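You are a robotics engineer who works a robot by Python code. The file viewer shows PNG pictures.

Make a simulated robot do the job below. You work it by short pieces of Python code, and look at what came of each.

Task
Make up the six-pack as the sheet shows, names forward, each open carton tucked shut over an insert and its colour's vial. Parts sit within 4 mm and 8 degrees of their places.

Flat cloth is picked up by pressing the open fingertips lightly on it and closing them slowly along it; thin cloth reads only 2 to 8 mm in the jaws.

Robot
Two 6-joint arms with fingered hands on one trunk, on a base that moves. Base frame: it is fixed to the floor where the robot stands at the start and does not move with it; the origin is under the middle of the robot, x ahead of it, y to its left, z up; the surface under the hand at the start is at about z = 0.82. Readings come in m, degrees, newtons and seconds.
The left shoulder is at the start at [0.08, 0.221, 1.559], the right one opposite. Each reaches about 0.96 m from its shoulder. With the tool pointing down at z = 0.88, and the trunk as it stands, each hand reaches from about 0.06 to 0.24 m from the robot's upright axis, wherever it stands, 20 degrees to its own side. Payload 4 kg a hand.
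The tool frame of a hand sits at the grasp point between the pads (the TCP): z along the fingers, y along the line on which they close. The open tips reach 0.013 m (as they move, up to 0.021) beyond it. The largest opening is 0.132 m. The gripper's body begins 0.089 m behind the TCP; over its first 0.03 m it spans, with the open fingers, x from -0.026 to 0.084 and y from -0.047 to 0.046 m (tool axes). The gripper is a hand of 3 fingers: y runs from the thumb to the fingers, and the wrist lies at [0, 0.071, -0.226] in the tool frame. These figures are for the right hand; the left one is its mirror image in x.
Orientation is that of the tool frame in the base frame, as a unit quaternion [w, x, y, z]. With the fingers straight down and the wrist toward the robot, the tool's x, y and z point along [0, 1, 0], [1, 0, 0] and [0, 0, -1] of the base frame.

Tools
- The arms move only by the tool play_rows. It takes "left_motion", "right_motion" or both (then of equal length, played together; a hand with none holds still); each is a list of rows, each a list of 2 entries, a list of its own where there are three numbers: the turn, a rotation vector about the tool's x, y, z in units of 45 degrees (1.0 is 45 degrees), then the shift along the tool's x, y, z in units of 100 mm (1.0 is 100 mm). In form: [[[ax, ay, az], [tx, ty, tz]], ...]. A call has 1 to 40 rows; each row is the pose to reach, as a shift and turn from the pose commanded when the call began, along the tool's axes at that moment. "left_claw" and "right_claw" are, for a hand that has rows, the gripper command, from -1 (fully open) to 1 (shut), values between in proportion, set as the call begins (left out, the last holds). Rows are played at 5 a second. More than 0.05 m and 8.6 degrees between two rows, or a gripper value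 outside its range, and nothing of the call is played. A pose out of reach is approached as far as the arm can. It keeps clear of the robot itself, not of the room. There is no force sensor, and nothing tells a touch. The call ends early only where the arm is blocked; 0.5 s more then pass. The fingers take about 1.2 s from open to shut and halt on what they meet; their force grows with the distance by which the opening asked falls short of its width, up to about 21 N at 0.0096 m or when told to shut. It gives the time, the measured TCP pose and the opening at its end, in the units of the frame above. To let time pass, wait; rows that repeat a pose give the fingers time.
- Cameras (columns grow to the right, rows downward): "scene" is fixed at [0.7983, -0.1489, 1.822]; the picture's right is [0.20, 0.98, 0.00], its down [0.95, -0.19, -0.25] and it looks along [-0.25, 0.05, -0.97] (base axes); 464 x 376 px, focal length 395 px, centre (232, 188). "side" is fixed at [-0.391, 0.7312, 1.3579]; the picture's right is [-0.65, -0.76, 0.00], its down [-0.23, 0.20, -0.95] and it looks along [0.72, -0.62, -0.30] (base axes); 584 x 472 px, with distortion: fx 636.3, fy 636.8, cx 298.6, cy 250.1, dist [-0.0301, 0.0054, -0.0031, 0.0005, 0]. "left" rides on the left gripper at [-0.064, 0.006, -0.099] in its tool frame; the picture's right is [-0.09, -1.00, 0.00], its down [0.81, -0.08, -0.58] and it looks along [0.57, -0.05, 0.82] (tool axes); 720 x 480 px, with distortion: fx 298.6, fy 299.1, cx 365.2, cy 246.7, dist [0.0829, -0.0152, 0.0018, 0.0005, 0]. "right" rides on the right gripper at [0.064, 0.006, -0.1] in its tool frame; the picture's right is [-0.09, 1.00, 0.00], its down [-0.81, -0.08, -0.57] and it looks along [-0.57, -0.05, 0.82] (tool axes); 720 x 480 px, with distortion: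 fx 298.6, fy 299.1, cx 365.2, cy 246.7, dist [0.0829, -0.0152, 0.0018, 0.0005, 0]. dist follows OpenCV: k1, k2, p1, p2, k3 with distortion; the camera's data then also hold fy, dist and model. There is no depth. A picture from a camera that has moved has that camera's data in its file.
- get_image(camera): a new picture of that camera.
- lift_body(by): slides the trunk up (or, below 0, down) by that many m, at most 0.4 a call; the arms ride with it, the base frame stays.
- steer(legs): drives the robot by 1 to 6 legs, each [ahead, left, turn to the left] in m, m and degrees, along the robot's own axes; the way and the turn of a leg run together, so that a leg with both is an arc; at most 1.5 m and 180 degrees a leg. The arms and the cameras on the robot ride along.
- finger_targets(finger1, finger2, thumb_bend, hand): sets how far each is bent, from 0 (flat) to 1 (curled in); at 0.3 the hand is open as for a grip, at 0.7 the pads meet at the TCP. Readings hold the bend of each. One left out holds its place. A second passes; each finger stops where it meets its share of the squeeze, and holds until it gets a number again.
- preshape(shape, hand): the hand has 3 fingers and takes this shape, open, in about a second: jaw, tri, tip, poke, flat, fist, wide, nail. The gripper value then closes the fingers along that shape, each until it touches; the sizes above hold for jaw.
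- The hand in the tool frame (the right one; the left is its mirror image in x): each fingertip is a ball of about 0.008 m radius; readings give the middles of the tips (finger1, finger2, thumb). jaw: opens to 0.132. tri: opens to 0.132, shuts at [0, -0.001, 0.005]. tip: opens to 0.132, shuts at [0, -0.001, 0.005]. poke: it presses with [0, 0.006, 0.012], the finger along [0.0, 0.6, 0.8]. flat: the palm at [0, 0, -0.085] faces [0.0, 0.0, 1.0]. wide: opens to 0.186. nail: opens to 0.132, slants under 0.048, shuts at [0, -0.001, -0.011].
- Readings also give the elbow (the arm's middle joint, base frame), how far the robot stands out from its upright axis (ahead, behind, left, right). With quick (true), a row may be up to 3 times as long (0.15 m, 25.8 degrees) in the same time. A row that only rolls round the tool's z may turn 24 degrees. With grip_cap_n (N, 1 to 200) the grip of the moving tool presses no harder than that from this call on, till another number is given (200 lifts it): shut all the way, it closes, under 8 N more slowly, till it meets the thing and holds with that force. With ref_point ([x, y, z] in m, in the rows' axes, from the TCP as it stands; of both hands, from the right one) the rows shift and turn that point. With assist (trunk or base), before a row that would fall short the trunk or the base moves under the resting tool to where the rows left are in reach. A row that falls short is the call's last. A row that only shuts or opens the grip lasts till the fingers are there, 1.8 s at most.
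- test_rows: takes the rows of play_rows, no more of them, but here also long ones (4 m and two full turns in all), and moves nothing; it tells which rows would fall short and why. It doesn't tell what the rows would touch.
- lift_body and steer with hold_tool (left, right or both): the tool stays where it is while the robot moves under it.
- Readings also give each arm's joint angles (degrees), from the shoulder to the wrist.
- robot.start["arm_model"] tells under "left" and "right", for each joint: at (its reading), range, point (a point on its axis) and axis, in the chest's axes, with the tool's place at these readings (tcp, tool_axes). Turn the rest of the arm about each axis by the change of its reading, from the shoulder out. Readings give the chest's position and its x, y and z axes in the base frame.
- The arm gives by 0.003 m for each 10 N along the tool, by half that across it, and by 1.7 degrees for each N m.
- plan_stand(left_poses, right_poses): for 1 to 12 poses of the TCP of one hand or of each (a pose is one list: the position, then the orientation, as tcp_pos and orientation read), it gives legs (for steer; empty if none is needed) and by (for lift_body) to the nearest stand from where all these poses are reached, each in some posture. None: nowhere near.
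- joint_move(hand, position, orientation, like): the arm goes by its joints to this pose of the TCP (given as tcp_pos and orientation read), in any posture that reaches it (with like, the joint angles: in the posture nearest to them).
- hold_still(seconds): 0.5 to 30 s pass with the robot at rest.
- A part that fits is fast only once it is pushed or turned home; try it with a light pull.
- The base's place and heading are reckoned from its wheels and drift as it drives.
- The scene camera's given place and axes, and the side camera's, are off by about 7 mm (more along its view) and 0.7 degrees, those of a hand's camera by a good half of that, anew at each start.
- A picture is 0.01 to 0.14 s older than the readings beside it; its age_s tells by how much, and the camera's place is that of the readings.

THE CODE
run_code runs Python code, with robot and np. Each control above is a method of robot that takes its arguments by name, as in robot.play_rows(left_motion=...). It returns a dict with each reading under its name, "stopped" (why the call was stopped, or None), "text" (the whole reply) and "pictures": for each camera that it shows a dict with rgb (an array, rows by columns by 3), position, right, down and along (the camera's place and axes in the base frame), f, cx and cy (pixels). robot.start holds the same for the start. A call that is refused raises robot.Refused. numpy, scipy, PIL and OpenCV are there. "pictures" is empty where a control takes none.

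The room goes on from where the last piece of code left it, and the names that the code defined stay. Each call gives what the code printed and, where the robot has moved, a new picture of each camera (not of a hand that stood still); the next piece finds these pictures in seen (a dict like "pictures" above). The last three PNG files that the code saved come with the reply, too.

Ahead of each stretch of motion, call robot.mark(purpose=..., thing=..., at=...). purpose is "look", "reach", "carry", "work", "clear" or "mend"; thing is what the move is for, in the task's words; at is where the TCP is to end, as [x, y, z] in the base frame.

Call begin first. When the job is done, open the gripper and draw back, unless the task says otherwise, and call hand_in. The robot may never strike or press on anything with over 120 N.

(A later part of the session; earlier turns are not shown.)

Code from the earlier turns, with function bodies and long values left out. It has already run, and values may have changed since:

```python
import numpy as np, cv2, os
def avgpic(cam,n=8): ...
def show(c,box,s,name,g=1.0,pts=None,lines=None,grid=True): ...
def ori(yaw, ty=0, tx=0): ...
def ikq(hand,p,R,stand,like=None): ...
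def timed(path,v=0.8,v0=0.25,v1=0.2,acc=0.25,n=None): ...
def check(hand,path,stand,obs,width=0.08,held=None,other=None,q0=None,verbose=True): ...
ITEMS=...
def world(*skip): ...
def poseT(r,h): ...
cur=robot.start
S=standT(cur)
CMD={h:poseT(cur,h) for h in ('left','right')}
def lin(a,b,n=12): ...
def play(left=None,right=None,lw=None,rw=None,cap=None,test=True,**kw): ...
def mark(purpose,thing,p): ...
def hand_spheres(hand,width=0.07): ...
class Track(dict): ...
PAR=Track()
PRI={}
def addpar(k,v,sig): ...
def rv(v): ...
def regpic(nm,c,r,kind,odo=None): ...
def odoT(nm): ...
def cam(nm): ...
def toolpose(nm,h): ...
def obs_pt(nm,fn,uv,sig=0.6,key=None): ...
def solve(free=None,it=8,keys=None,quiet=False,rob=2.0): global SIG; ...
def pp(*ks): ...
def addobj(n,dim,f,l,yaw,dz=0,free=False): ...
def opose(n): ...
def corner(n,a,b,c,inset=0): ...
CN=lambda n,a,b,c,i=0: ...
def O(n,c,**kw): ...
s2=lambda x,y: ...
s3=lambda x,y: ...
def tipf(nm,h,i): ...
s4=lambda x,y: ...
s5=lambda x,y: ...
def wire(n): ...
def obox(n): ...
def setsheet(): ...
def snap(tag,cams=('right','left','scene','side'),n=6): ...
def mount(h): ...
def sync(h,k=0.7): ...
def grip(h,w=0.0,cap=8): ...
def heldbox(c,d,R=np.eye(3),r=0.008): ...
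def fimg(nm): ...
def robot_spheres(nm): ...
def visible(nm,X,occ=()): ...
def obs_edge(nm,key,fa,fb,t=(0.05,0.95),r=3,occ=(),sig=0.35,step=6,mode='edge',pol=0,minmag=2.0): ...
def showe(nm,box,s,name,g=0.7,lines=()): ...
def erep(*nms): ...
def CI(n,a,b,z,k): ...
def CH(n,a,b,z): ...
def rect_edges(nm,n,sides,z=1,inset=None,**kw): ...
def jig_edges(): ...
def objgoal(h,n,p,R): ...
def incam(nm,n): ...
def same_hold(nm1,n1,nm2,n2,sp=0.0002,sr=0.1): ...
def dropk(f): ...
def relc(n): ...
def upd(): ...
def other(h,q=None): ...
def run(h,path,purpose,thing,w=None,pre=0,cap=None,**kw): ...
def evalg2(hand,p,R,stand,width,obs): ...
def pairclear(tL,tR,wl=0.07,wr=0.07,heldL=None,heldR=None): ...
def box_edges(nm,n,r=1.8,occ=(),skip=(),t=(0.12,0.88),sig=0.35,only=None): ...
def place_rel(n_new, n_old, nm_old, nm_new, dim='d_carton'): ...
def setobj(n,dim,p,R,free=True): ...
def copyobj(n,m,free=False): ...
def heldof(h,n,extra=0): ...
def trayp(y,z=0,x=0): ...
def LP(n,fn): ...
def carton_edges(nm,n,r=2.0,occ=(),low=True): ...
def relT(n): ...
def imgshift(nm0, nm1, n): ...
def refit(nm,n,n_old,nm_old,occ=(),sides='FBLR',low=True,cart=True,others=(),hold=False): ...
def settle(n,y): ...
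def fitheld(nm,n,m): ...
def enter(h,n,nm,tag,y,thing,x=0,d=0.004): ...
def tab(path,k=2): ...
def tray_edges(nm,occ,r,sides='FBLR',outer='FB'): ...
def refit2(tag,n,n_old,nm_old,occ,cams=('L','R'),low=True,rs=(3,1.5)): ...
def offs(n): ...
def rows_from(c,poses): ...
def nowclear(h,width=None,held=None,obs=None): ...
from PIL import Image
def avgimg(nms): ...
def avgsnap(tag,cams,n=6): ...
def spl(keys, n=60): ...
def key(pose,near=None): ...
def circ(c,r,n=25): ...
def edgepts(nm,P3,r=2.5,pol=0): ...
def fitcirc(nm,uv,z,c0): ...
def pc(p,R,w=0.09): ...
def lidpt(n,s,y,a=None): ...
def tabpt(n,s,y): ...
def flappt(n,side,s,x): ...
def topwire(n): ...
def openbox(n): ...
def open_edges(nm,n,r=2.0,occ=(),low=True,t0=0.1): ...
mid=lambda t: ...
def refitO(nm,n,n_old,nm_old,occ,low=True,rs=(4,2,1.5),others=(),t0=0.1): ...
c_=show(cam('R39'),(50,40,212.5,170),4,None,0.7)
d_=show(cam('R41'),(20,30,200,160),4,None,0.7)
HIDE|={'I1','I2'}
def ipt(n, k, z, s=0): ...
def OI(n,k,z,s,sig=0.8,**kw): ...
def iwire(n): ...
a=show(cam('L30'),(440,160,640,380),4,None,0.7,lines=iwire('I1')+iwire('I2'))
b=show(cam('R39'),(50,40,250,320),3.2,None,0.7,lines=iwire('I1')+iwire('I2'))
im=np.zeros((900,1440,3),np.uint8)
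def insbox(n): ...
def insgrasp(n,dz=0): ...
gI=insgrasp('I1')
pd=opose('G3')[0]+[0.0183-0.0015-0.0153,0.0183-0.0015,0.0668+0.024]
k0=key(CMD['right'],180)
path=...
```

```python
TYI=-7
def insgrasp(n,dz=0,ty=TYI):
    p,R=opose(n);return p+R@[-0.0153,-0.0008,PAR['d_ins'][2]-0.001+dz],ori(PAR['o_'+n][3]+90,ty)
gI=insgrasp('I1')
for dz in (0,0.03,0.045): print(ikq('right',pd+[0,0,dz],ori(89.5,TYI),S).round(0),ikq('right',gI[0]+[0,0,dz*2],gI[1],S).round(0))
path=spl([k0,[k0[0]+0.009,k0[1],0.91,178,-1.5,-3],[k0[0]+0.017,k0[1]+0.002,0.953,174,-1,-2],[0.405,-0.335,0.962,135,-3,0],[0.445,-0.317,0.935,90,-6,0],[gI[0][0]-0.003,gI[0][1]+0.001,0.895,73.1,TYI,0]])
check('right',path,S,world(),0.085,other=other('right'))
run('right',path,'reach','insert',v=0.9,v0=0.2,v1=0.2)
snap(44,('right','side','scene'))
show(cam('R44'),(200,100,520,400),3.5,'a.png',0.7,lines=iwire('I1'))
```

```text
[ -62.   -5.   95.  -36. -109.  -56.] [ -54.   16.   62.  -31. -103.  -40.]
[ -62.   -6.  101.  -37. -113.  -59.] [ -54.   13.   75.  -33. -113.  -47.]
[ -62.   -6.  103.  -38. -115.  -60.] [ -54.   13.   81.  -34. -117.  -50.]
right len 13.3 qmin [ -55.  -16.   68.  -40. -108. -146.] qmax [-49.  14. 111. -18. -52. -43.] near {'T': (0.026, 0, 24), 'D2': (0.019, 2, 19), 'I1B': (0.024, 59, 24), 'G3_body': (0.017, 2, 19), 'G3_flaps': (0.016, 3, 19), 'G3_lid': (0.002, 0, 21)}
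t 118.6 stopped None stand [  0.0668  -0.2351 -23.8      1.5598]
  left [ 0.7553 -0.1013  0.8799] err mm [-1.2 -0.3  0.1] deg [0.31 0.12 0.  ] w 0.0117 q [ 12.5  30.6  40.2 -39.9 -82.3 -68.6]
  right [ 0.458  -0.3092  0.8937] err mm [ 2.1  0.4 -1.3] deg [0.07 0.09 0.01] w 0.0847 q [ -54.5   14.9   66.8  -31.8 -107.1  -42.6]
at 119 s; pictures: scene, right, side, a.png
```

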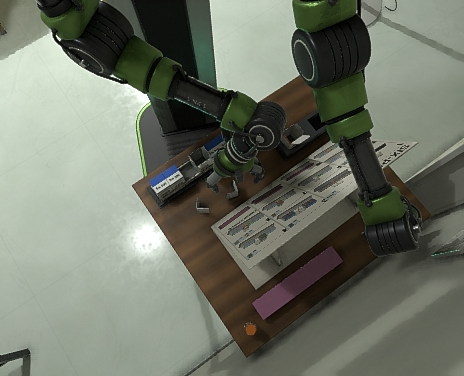

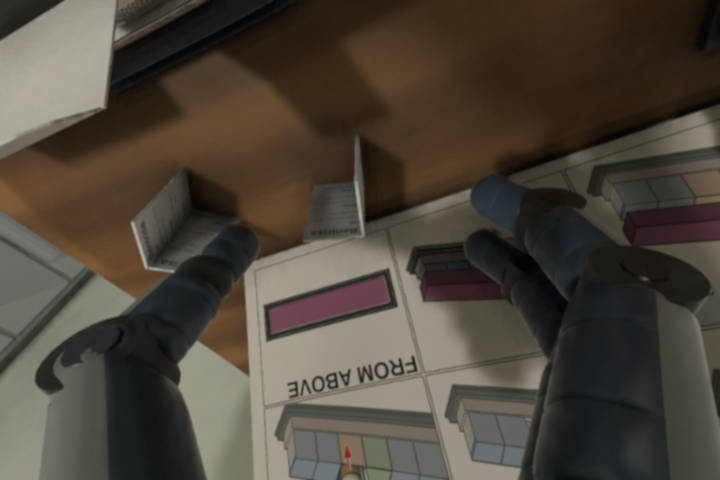

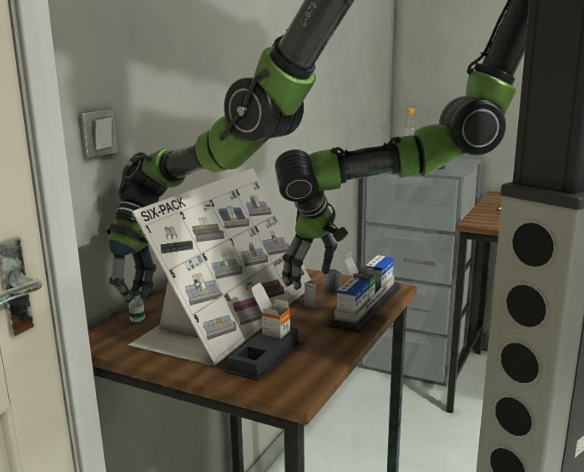

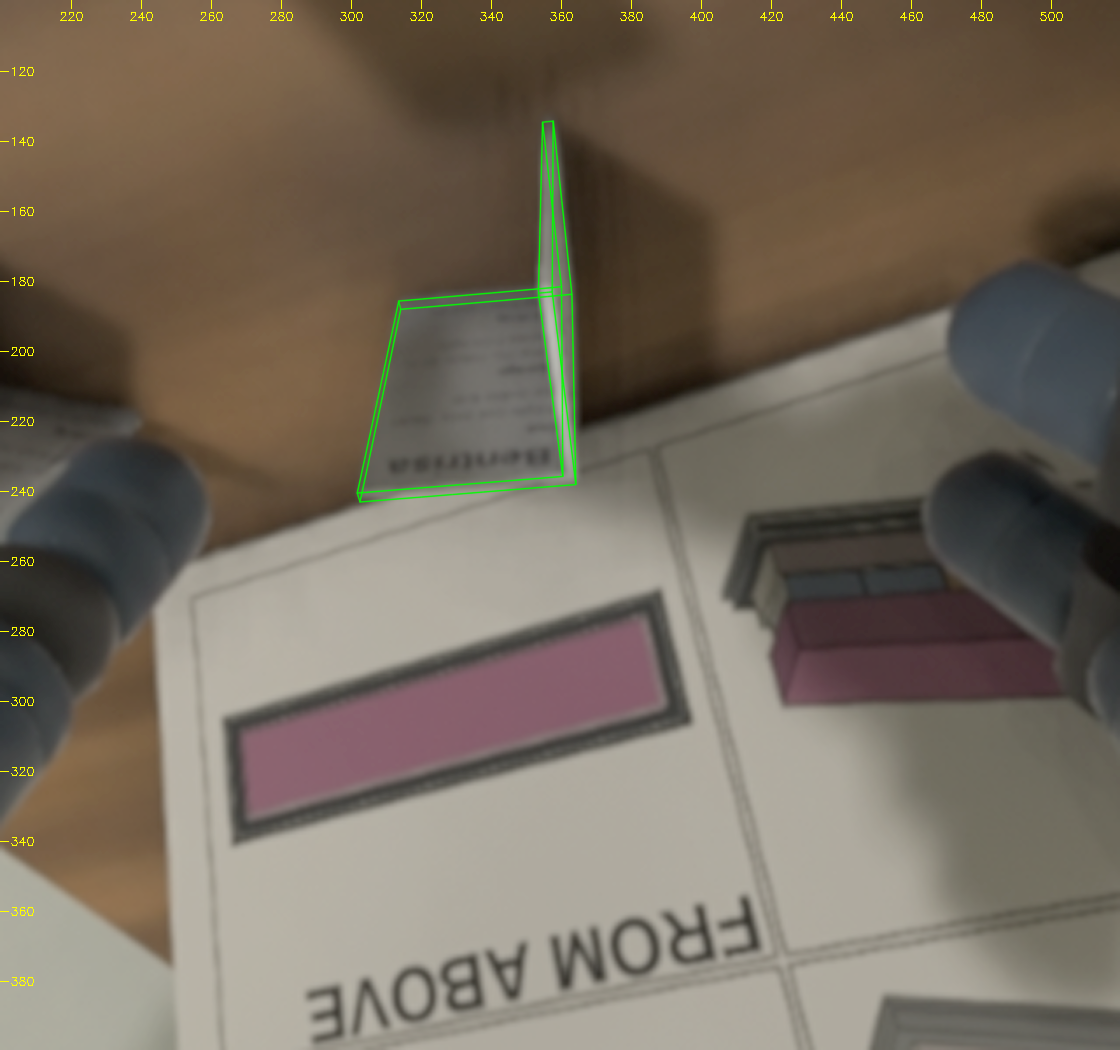

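```python
for ty in (-7,-12,-16):
    for tx in (0,-5,5):
        print(ty,tx,[int(round(ikq('right',np.array(p),ori(89.5,ty,tx),S)[4])) for p in ((0.3528,-0.3281,0.947),(0.3528,-0.3281,0.963),(0.36,-0.37,0.963),(0.42,-0.37,0.95))])
```

```text
-7 0 [-112, -114, -110, -106]
-7 -5 [-109, -111, -107, -103]
-7 5 [-116, -118, -113, -108]
-12 0 [-110, -112, -108, -103]
-12 -5 [-106, -108, -104, -100]
-12 5 [-114, -116, -111, -106]
-16 0 [-108, -110, -105, -100]
-16 -5 [-104, -106, -101, -97]
-16 5 [-112, -114, -109, -104]
at 119 s; pictures: none, as the robot has not moved
```

```python
eR=poseT(cur,'right')[0]-CMD['right'][0]
g=(gI[0]-eR*0.7,gI[1]);mark('reach','insert',gI[0])
play(right=timed(lin(CMD['right'],g),v=0.12,v0=0.08,v1=0.08),rw=0.02)
snap(45,('right',))
def ins_edges(nm,n,r=2,occ=(),which=('Ltop0','Ltop1','Btop0','Btip','Ltip0','Ltip1','Bbot')):
    dropk(lambda k:k[0]==nm and ((isinstance(k[1],tuple) and k[1][0]==n) or k[1]==n))
    E={'Ltop0':(('F',1,0),('L',1,0)),'Ltop1':(('F',1,1),('L',1,1)),'Btop0':(('F',1,0),('B',1,0)),'Btop1':(('F',1,1),('B',1,1)),'Btip':(('B',0,1),('B',1,1)),'Ltip0':(('L',0,0),('L',1,0)),'Ltip1':(('L',0,1),('L',1,1)),'Bbot':(('F',0,1),('B',0,1)),'Fo':(('F',0,0),('F',1,0))}
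    for w in which:
        a,b=E[w];obs_edge(nm,(n,w),lambda a=a:ipt(n,*a),lambda b=b:ipt(n,*b),r=r,occ=occ,t=(0.12,0.9),step=4)
show(cam('R45'),(270,120,450,300),6,'a.png',0.7,lines=iwire('I1'))
```

```text
t 120.0 stopped None stand [  0.0668  -0.2351 -23.8      1.5598]
  left [ 0.7554 -0.1013  0.8799] err mm [-1.1 -0.3  0.1] deg [0.31 0.12 0.  ] w 0.0117 q [ 12.5  30.6  40.2 -39.9 -82.3 -68.6]
  right [ 0.4588 -0.3109  0.8713] err mm [ 1.3 -0.1 -1. ] deg [0.07 0.09 0.  ] w 0.0229 q [ -54.3   16.    61.3  -31.3 -103.3  -40.4]
at 120 s; pictures: scene, right, side, a.png
```

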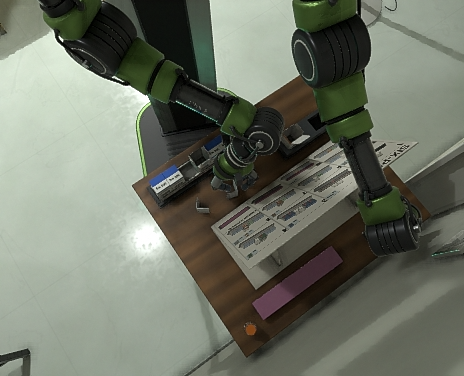

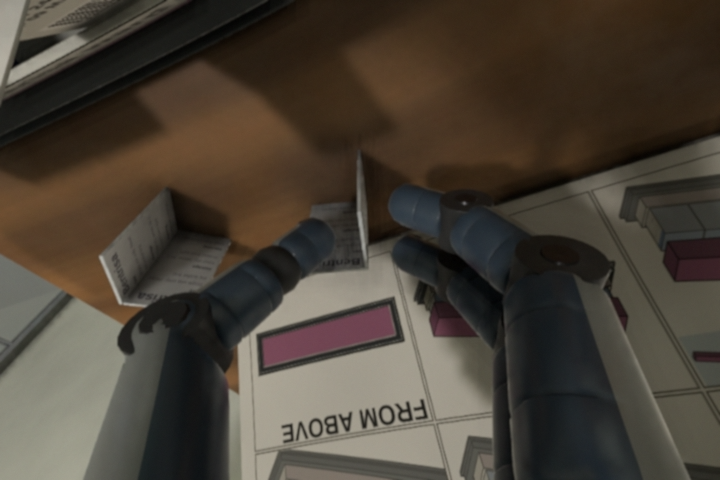

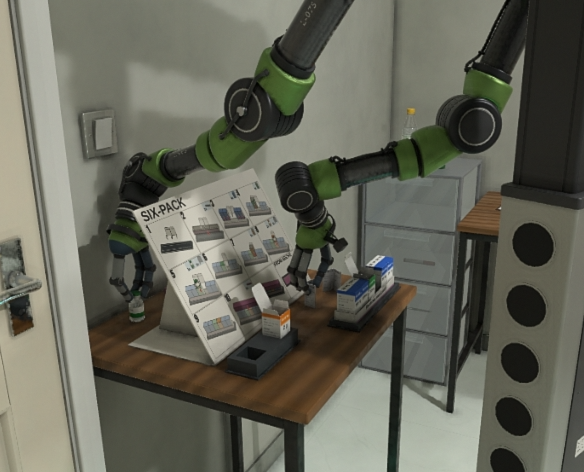

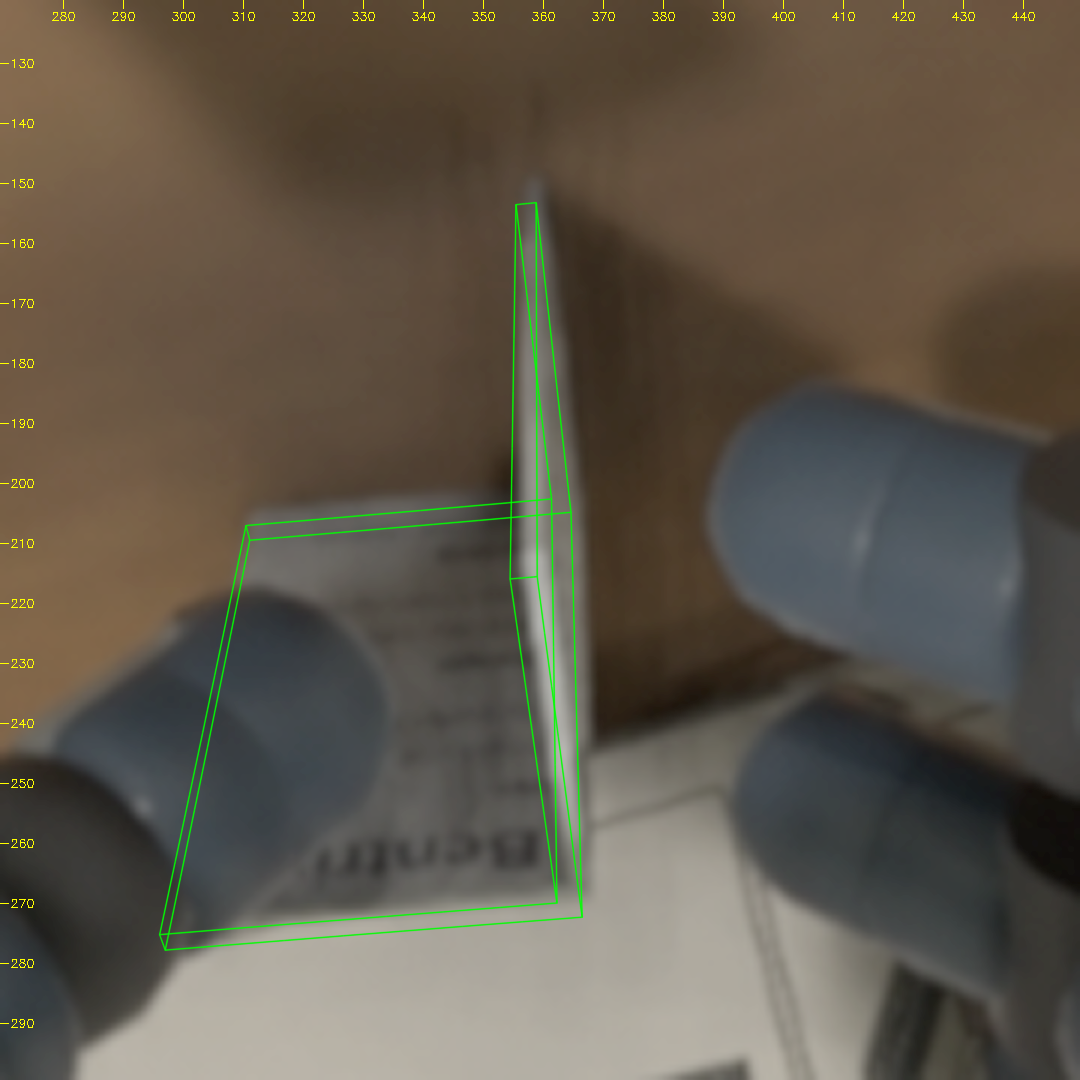

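```python
def tipsT(h,r=None):
    r=r or cur;p,R=poseT(r,h);T=np.array(r[h+'_fingertips']);T[:,0]=np.array([0.012,-0.012,0])*(1 if h=='right' else -1);return p+T@R.T
def ballc(c,X,r=0.008):
    d=X-c['position'];d/=np.linalg.norm(d);a=np.cross(d,[0,0,1.]);a/=np.linalg.norm(a);b=np.cross(d,a);t=np.linspace(0,2*np.pi,25)
    return X+r*(np.outer(np.cos(t),a)+np.outer(np.sin(t),b))
def balls(nm,h,r=None): return [(ballc(cam(nm),X),(255,255,0)) for X in tipsT(h,r)]
copyobj('I1b','I1');OI('I1b','L',0,.5,R45=(358.7,149));OI('I1b','L',1,.5,R45=(358.8,211));OI('I1b','F',1,0,R45=(367.8,269.5));OI('I1b','F',1,1,R45=(363.5,267.3));OI('I1b','B',0,1,R45=(310.5,204.8))
solve(free=['o_I1b']);pp('o_I1b')
p_,R_=opose('I1b');print('tips in insert frame',((tipsT('right')-p_)@R_*1000).round(1))
show(cam('R45'),(270,120,450,300),6,'a.png',0.7,lines=iwire('I1b')+balls('R45','right'))
```

```text
cost 2 blocks 5 bad []
o_I1b [  0.4722  -0.313    0.     -17.264    0.       0.    ] +- [0.0002 0.0002 0.     0.5387 0.     0.    ]
tips in insert frame [[-24.9  17.4  43.8]
 [ -1.1  17.3  47. ]
 [-13.  -21.   47.2]]
at 120 s; pictures: a.png
```

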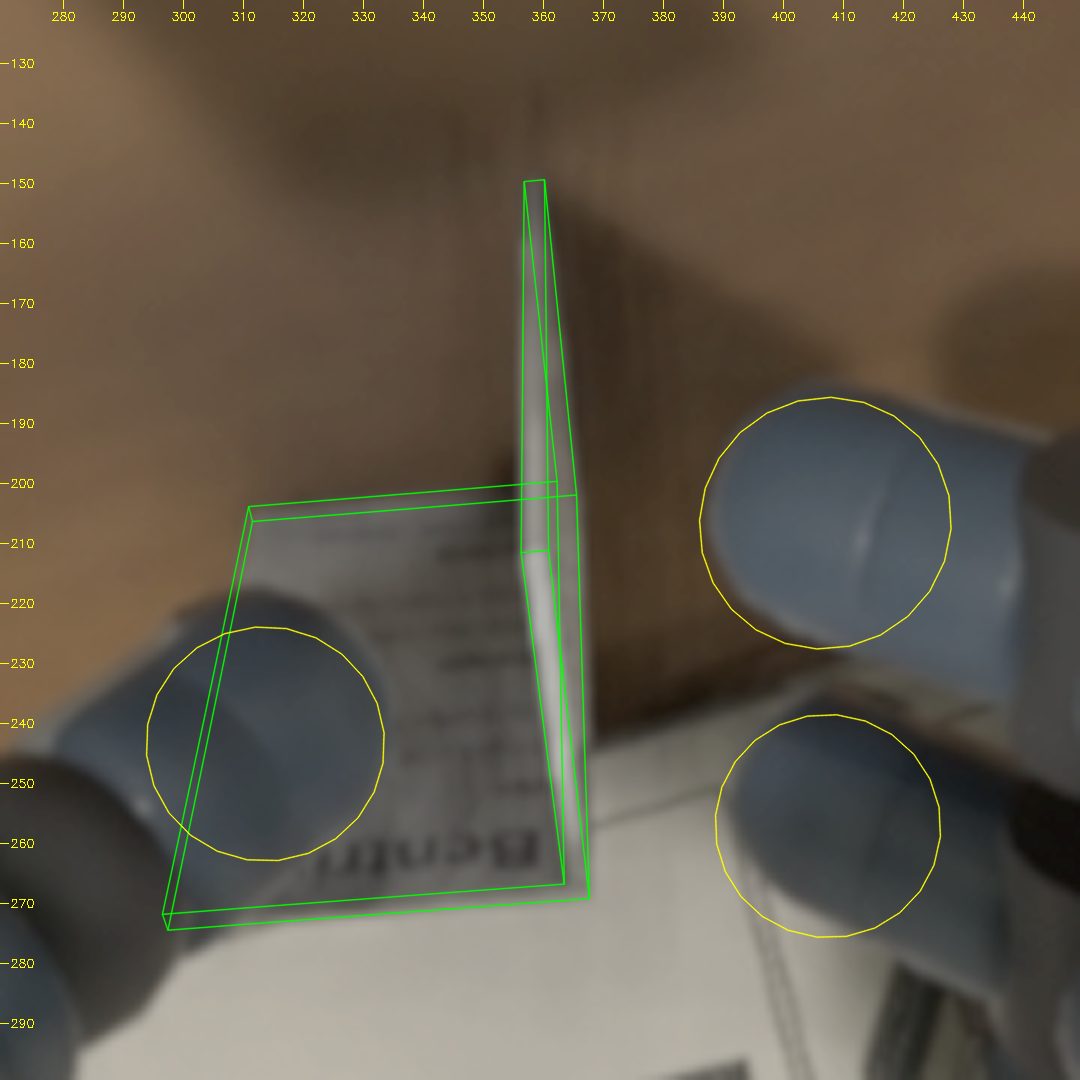

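```python
grip('right',0,4)
snap(46,('right','side'))
print(cur['right_fingertips'])
show(cam('R46'),(270,120,450,300),6,'a.png',0.7,lines=iwire('I1b'))
```

```text
t 121.4 stopped None stand [  0.0668  -0.2351 -23.8      1.5598]
  left [ 0.7555 -0.1012  0.8798] err mm [-1.  -0.2 -0. ] deg [0.31 0.12 0.  ] w 0.012 q [ 12.5  30.6  40.1 -39.9 -82.3 -68.6]
  right [ 0.4587 -0.3109  0.8712] err mm [ 1.2 -0.1 -1.1] deg [0.07 0.09 0.  ] w 0.0 q [ -54.4   16.    61.3  -31.3 -103.3  -40.4]
[[0.0121, 0.0068, 0.0052], [-0.0114, 0.0069, 0.0052], [-0.0004, -0.0075, 0.0041]]
at 121 s; pictures: scene, right, side, a.png
```

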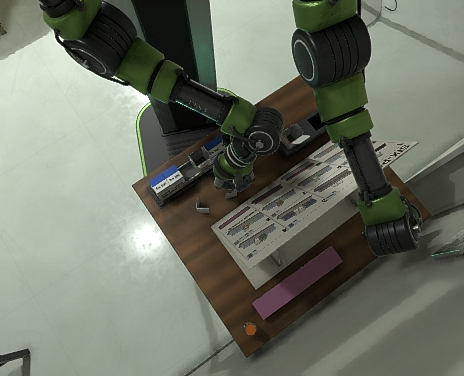

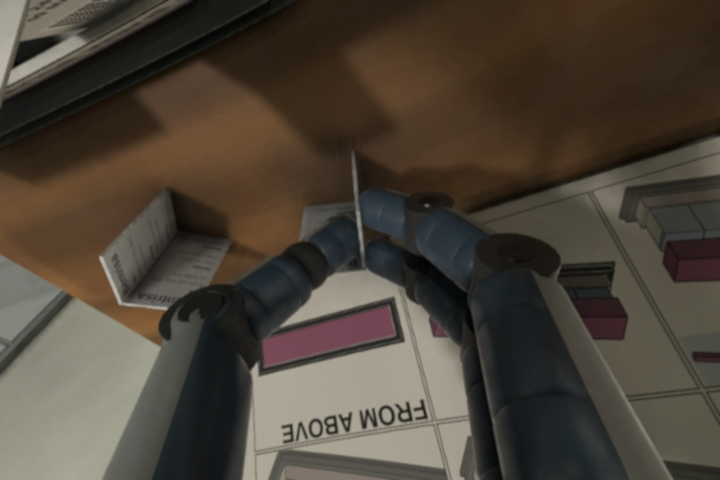

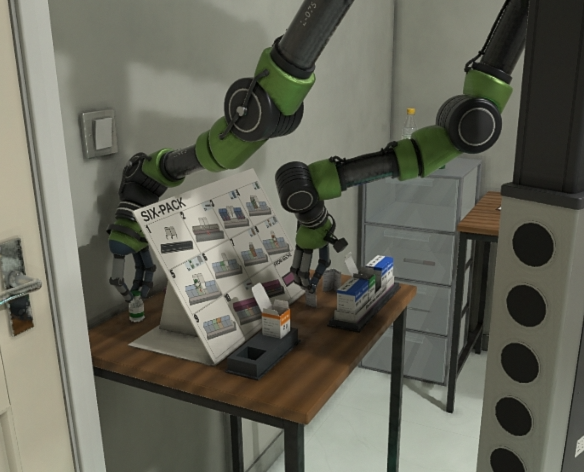

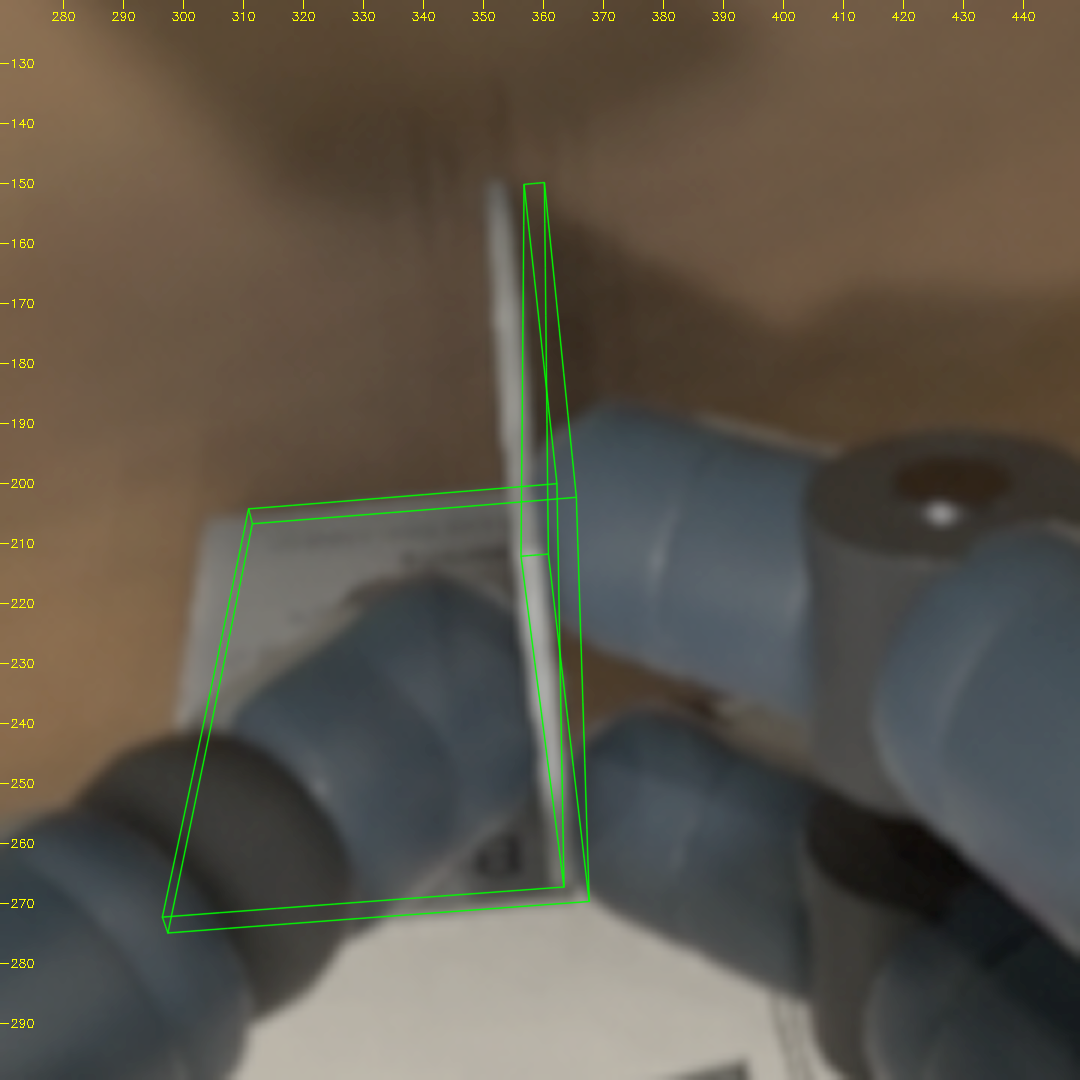

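```python
copyobj('I46','I1b',True);PRI['o_I46'][1][:]=[0.002,0.004,0.0007,2,5,1]
OI('I46','L',0,.5,R46=(352.2,149.5));OI('I46','L',1,.5,R46=(357.7,211));OI('I46','F',1,0,R46=(366.5,269));OI('I46','B',0,1,R46=(304.3,206));OI('I46','F',1,1,R46=(362.3,267.3))
obs_edge('R46',('I46','Btip'),lambda:ipt('I46','B',0,1),lambda:ipt('I46','B',1,1),r=8,t=(0.05,0.45),step=4)
solve(free=['o_I46']);pp('o_I46')
def insgoal(h,n,c,z,gx=0.0028,gy=0.0028):
    # insert upright, its fold gx, gy from the carton's inner back-left corner, bottom z over the rim
    p,R=opose(c);return objgoal(h,n,p+R@[0.0183-gx,0.0183-gy,0.0668+z],R)
def insheld(h,n):
    p,R=CMD[h];P_=np.array([ipt(n,k,z,.5)*t+ipt(n,'F',z,.5)*(1-t) for k in 'LB' for z in (0.03,0.35,0.7) for t in (0,.33,.66,1)]);return ((P_-p)@R,np.full(len(P_),0.0012))
for k in ('I1L','I1B'): ITEMS.pop(k,None)
goal=insgoal('right','I46','G3',0.008);k0=key(CMD['right'],80);k1=key(goal,80);print(np.round(k0,4),np.round(k1,4))
mid=lambda t:list(np.array(k0[3:])*(1-t)+np.array(k1[3:])*t)
path=spl([k0,[k0[0]-0.003,k0[1]-0.002,0.90]+mid(0.1),[0.43,-0.345,0.945]+mid(0.5),[0.39,-0.378,0.964]+mid(0.9),[k1[0]+0.004,-0.365,0.967]+mid(1),[k1[0],k1[1]-0.004,0.966]+mid(1),k1])
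check('right',path,S,world(),0.002,held=insheld('right','I46'),other=other('right'))
```

```text
cost 2 blocks 6 bad []
o_I46 [  0.4707  -0.3162   0.0003 -17.9251  -3.2976  -0.1125] +- [0.0004 0.0003 0.0005 0.444  0.2956 0.4109]
[ 0.4575 -0.3108  0.8723 73.1068 -7.     -0.    ] [ 0.3526 -0.3313  0.9551 90.7024 -6.9352 -3.3234]
right len 4.5 qmin [ -59.  -10.   62.  -37. -111.  -69.] qmax [ -49.   15.  108.  -31. -103.  -40.] near {'sheet': (0.025, 1, 25), 'table': (0.002, 0, 28), 'B5': (0.021, 46, 40), 'D2': (0.01, 59, 25), 'I2B': (0.034, 29, 40), 'G3_body': (0.007, 59, 28), 'G3_flaps': (-0.003, 59, 28), 'G3_lid': (0.004, 32, 36)}
at 121 s; pictures: none, as the robot has not moved
```

```python
path=spl([k0,[k0[0]-0.003,k0[1]-0.003,0.90]+mid(0.1),[0.432,-0.36,0.945]+mid(0.5),[0.388,-0.386,0.964]+mid(0.9),[k1[0]+0.002,-0.367,0.967]+mid(1),[k1[0],k1[1]-0.004,0.966]+mid(1),k1])
check('right',path,S,world(),0.002,held=insheld('right','I46'),other=other('right'))
run('right',path,'carry','insert',v=0.55,v0=0.15,v1=0.1)
snap(47,('right','side','scene'))
place_rel('I47','I46','R46','R47','d_ins')
show(cam('R47'),(250,60,450,300),5,'a.png',0.7,lines=iwire('I47')+wire('G3')[1:2]+topwire('G3'))
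show(cam('R47'),(150,280,550,480),3.4,'b.png',0.7)
```

```text
right len 4.8 qmin [ -59.  -10.   62.  -37. -111.  -70.] qmax [ -48.   15.  108.  -31. -103.  -40.] near {'sheet': (0.025, 1, 25), 'table': (0.002, 0, 28), 'B5': (0.02, 46, 40), 'D2': (0.01, 59, 25), 'I2L': (0.03, 20, 40), 'I2B': (0.029, 25, 40), 'G3_body': (0.007, 59, 28), 'G3_flaps': (-0.003, 59, 28), 'G3_lid': (0.006, 59, 40)}
t 124.1 stopped None stand [  0.0668  -0.2351 -23.8      1.5588]
  left [ 0.755  -0.1015  0.8801] err mm [-1.5 -0.5  0.3] deg [0.42 0.09 0.  ] w 0.011 q [ 12.6  30.7  39.9 -39.9 -82.2 -68.5]
  right [ 0.3536 -0.3318  0.9551] err mm [ 0.9 -0.5  0. ] deg [-0.05 -0.12  0.09] w 0.0 q [ -59.5   -6.7  103.1  -35.8 -110.2  -61.6]
at 124 s; pictures: scene, right, side, a.png, b.png
```

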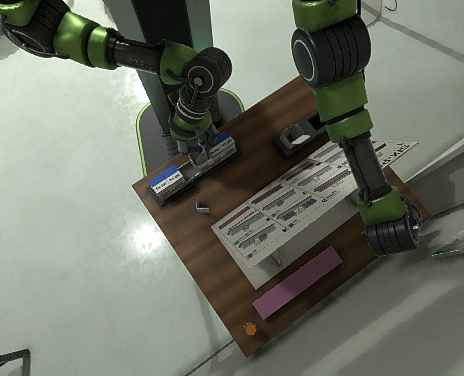

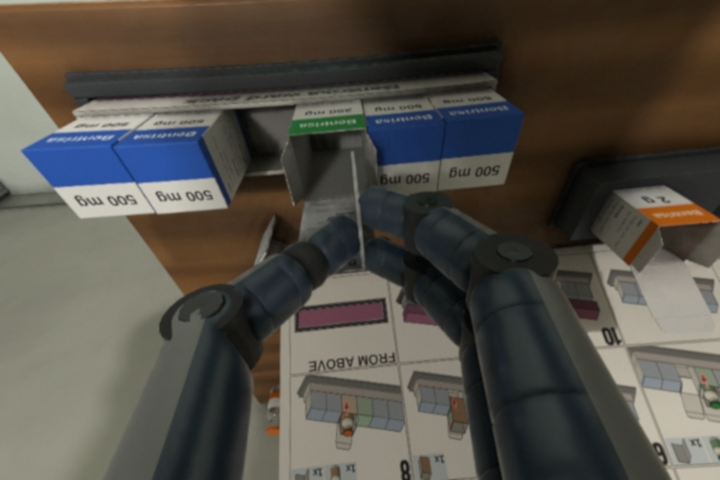

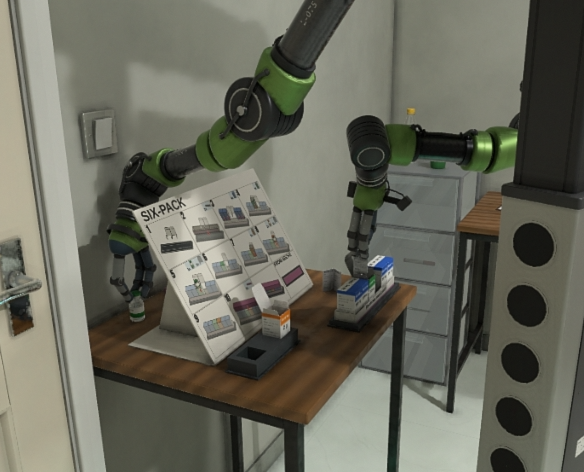

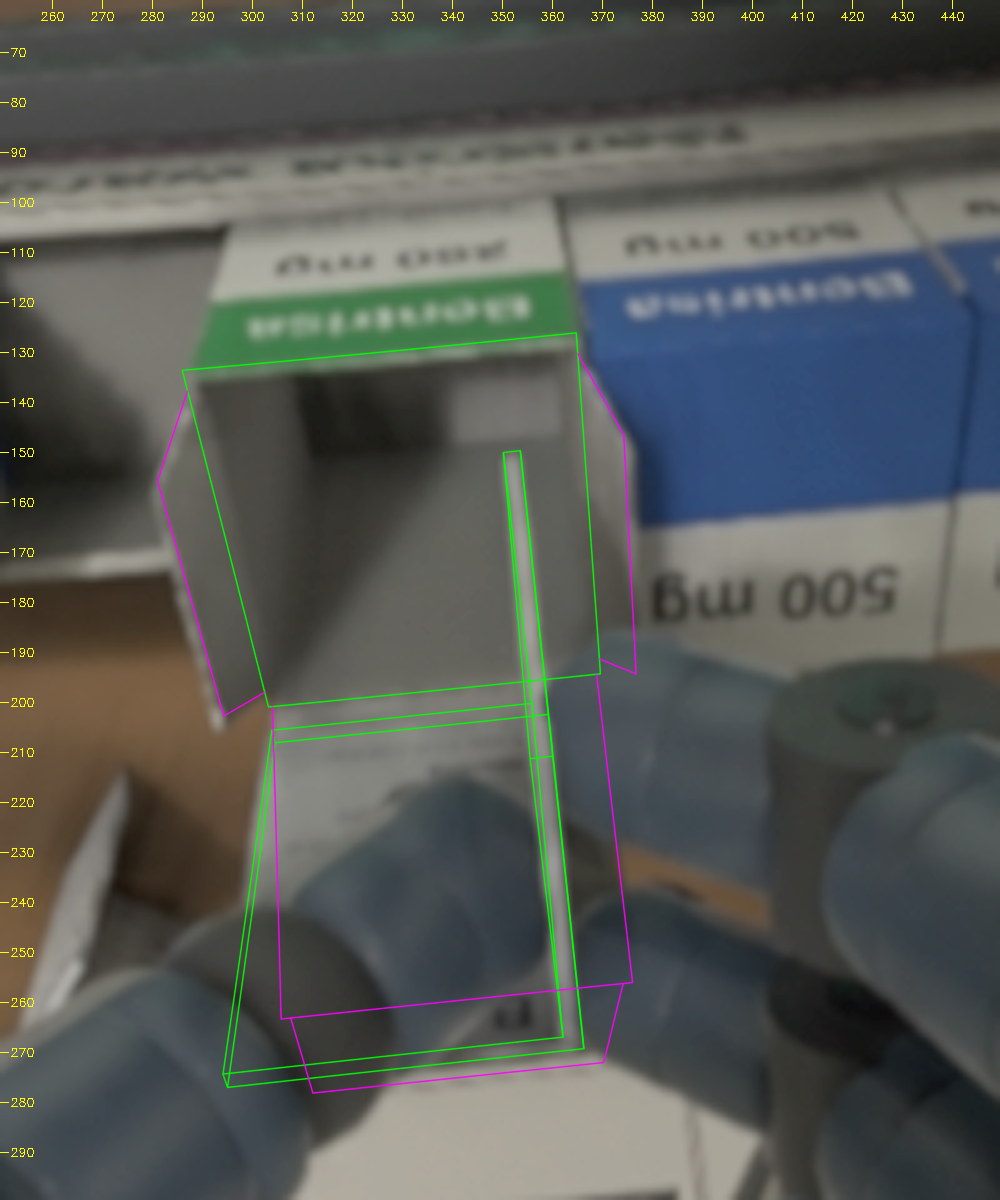

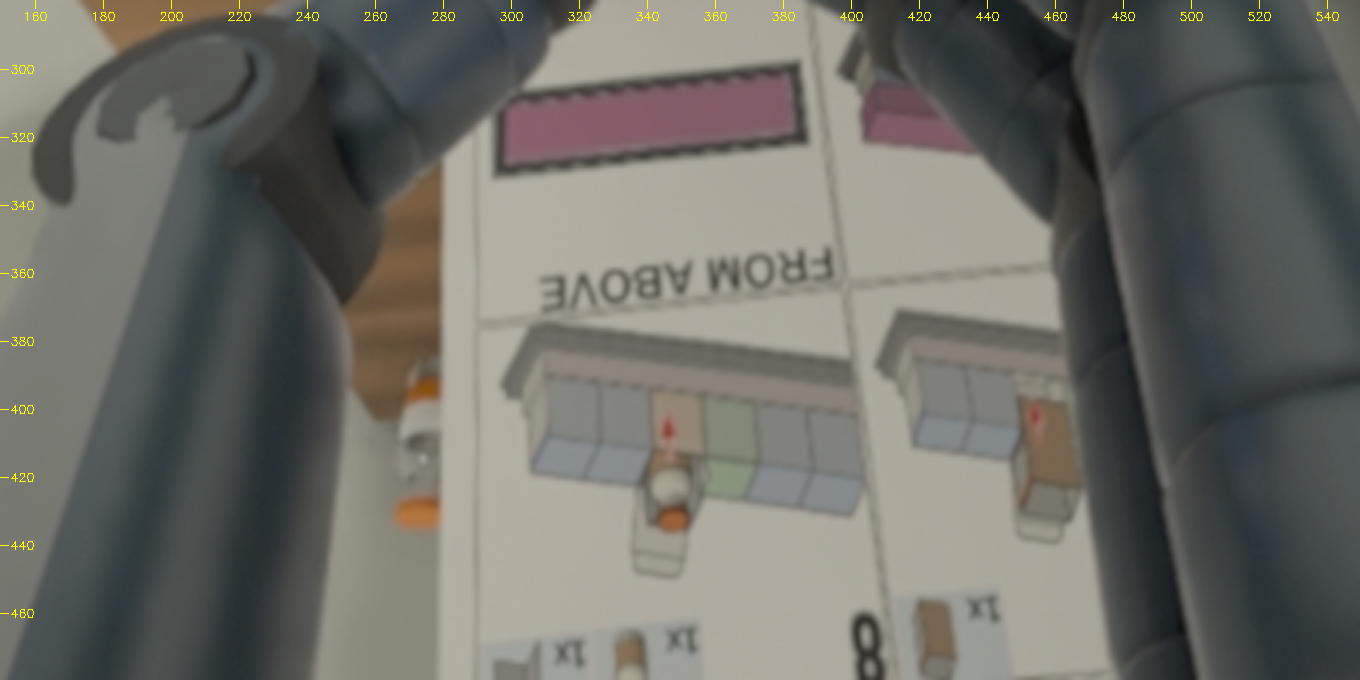

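```python
pk=avgpic('right',20);sh=pk['rgb'][370:480,290:410]
im=cv2.resize(sh,None,fx=9,fy=9,interpolation=cv2.INTER_CUBIC)[::-1,::-1].astype(float);im=np.clip((im-60)*1.9,0,255).astype(np.uint8)
im=np.clip(im*2.0-cv2.GaussianBlur(im,(0,0),12)*1.0,0,255).astype(np.uint8);Image.fromarray(im).save('b.png')
def front_edges(nm,n,r=2,occ=()):
    dropk(lambda k:k[0]==nm and ((isinstance(k[1],tuple) and k[1][0]==n) or k[1]==n))
    for b in (-1,1): obs_edge(nm,(n,'v',-1,b),CN(n,-1,b,0),CN(n,-1,b,1),r=r,occ=occ,t=(0.42,0.97),step=4)
    obs_edge(nm,(n,'front'),CN(n,-1,-1,1),CN(n,-1,1,1),r=r,occ=occ,t=(0.1,0.9))
for rr_ in (3,1.5):
    front_edges('R47','G3',rr_)
    for o in ('D2','B5','A6','C1'): carton_edges('R47',o,r=rr_,occ=['T','G3']+[x for x in ('D2','B5','A6','C1') if x!=o],low=False)
    solve(free=['n_R47','o_D2','o_B5','o_A6','o_C1','o_G3'],keys=lambda k:k[0] in('R47','R43'),quiet=rr_>2)
pp('n_R47')
for n in ('C1','D2','G3','B5','A6'): print(n,(offs(n)*1000).round(1),PAR['o_'+n][3].round(2))
place_rel('I47','I46','R46','R47','d_ins')
def relC(n,c):
    p,R=opose(c)
    for z in (0,1): print(z,{k:((ipt(n,k,z)-p)@R*1000-[0,0,66.8]).round(1).tolist() for k in 'FLB'})
relC('I47','G3')
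showe('R47',(10,60,540,260),2.6,'a.png',lines=iwire('I47'))
```

```text
cost 48 blocks 24 bad []
n_R47 [-0.0001 -0.0004 -0.0011 -0.1301  0.0339  0.0388] +- [0.0003 0.0002 0.0003 0.0796 0.0808 0.0868]
C1 [-1.1 95.9  3. ] -0.83
D2 [-0.6 58.9  3. ] -0.83
G3 [-0.6 19.8  3. ] -0.02
B5 [ -0.8 -60.2   3.1] -0.39
A6 [ -1.4 -97.    3.1] -0.61
0 {'F': [17.7, 12.4, 7.4], 'L': [-12.4, 12.2, 7.4], 'B': [17.8, -17.8, 7.5]}
1 {'F': [17.6, 12.5, 58.9], 'L': [-12.5, 12.4, 58.9], 'B': [17.8, -17.7, 59.0]}
at 124 s; pictures: b.png, a.png
```

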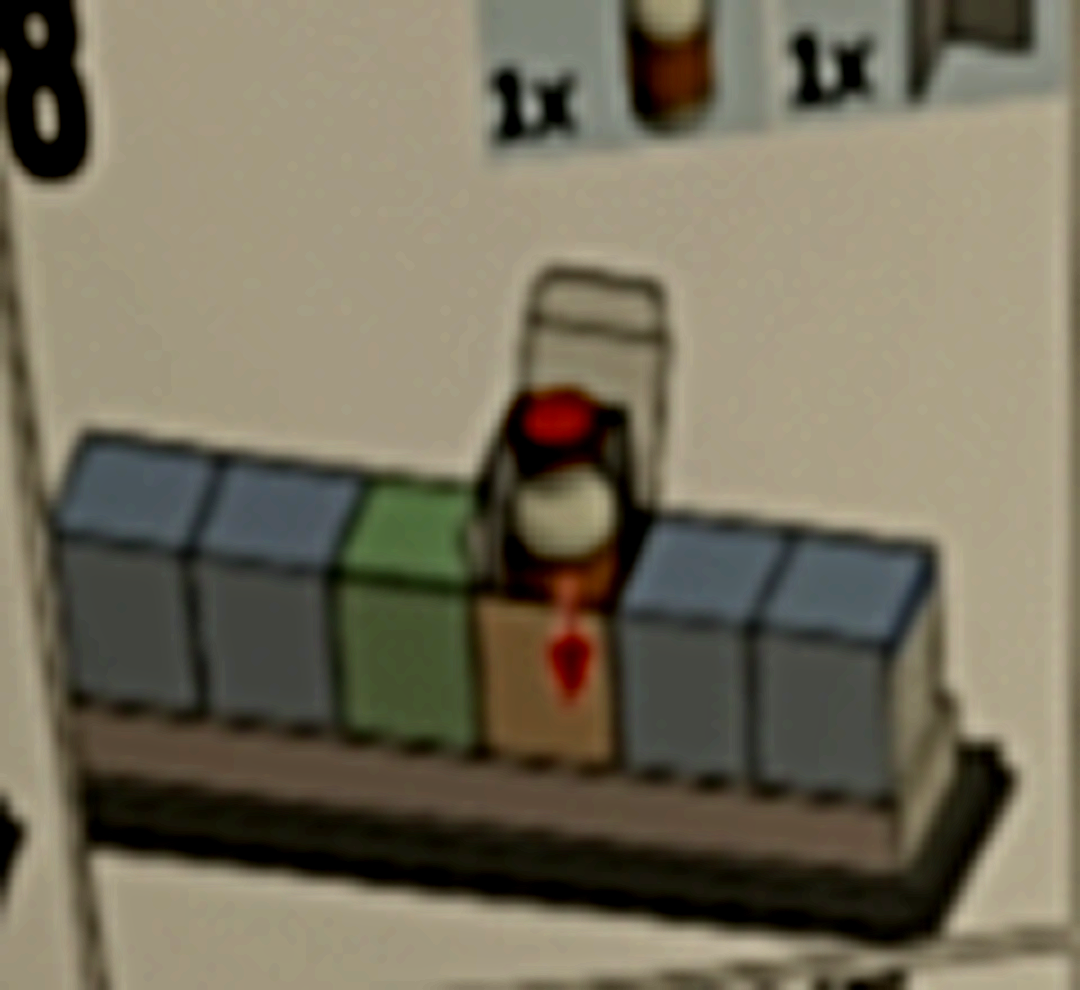

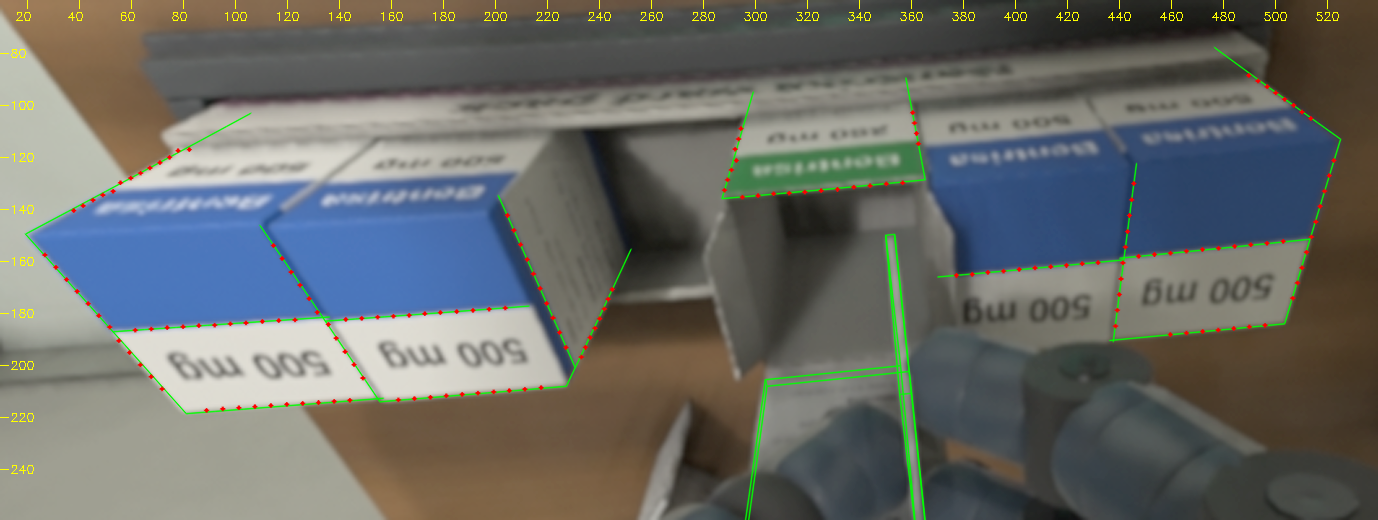

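```python
for n,y in (('C1',0.0972),('D2',0.0592),('B5',-0.0597),('A6',-0.0977)): settle(n,y)
g=insgoal('right','I47','G3',0.003,0.0028,0.0026)
play(right=lin(CMD['right'],g,3)[1:])
snap(48,('right',))
def regfront(nm,c,blues=('D2','B5','A6','C1'),occ=()):
    for rr_ in (4,2,1.5):
        front_edges(nm,c,rr_,occ)
        for o in blues: carton_edges(nm,o,r=rr_,occ=['T',c]+[x for x in blues if x!=o]+list(occ),low=False)
        solve(free=['n_'+nm],keys=lambda k:k[0]==nm,quiet=rr_>1.6)
    pp('n_'+nm)
regfront('R48','G3');place_rel('I48','I47','R47','R48','d_ins');relC('I48','G3')
show(cam('R48'),(250,90,450,300),5,'a.png',0.7,lines=iwire('I48')+wire('G3')[1:2])
```

```text
t 124.9 stopped None stand [  0.0668  -0.2351 -23.8      1.5588]
  left [ 0.7552 -0.1014  0.88  ] err mm [-1.4 -0.4  0.2] deg [0.29 0.   0.11] w 0.011 q [ 12.6  30.7  39.9 -39.9 -82.2 -68.5]
  right [ 0.3529 -0.3287  0.9505] err mm [ 2.3 -0.7 -0.2] deg [-0.19 -0.19  0.4 ] w 0.0 q [ -60.1   -6.7  102.3  -35.5 -109.9  -60.5]
cost 113 blocks 20 bad [(('R48', ('D2', 'band', -1, 1)), 2.6), (('R48', ('B5', 'band', 1, 1)), 2.8)]
n_R48 [-0.0006  0.0004 -0.0007 -0.0412 -0.2013  0.1063] +- [0.0002 0.0002 0.0001 0.075  0.0507 0.0275]
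0 {'F': [16.4, 16.1, 3.9], 'L': [-13.6, 15.9, 3.9], 'B': [16.7, -14.1, 3.9]}
1 {'F': [16.4, 16.1, 55.4], 'L': [-13.6, 15.9, 55.4], 'B': [16.7, -14.1, 55.4]}
at 125 s; pictures: scene, right, side, a.png
```

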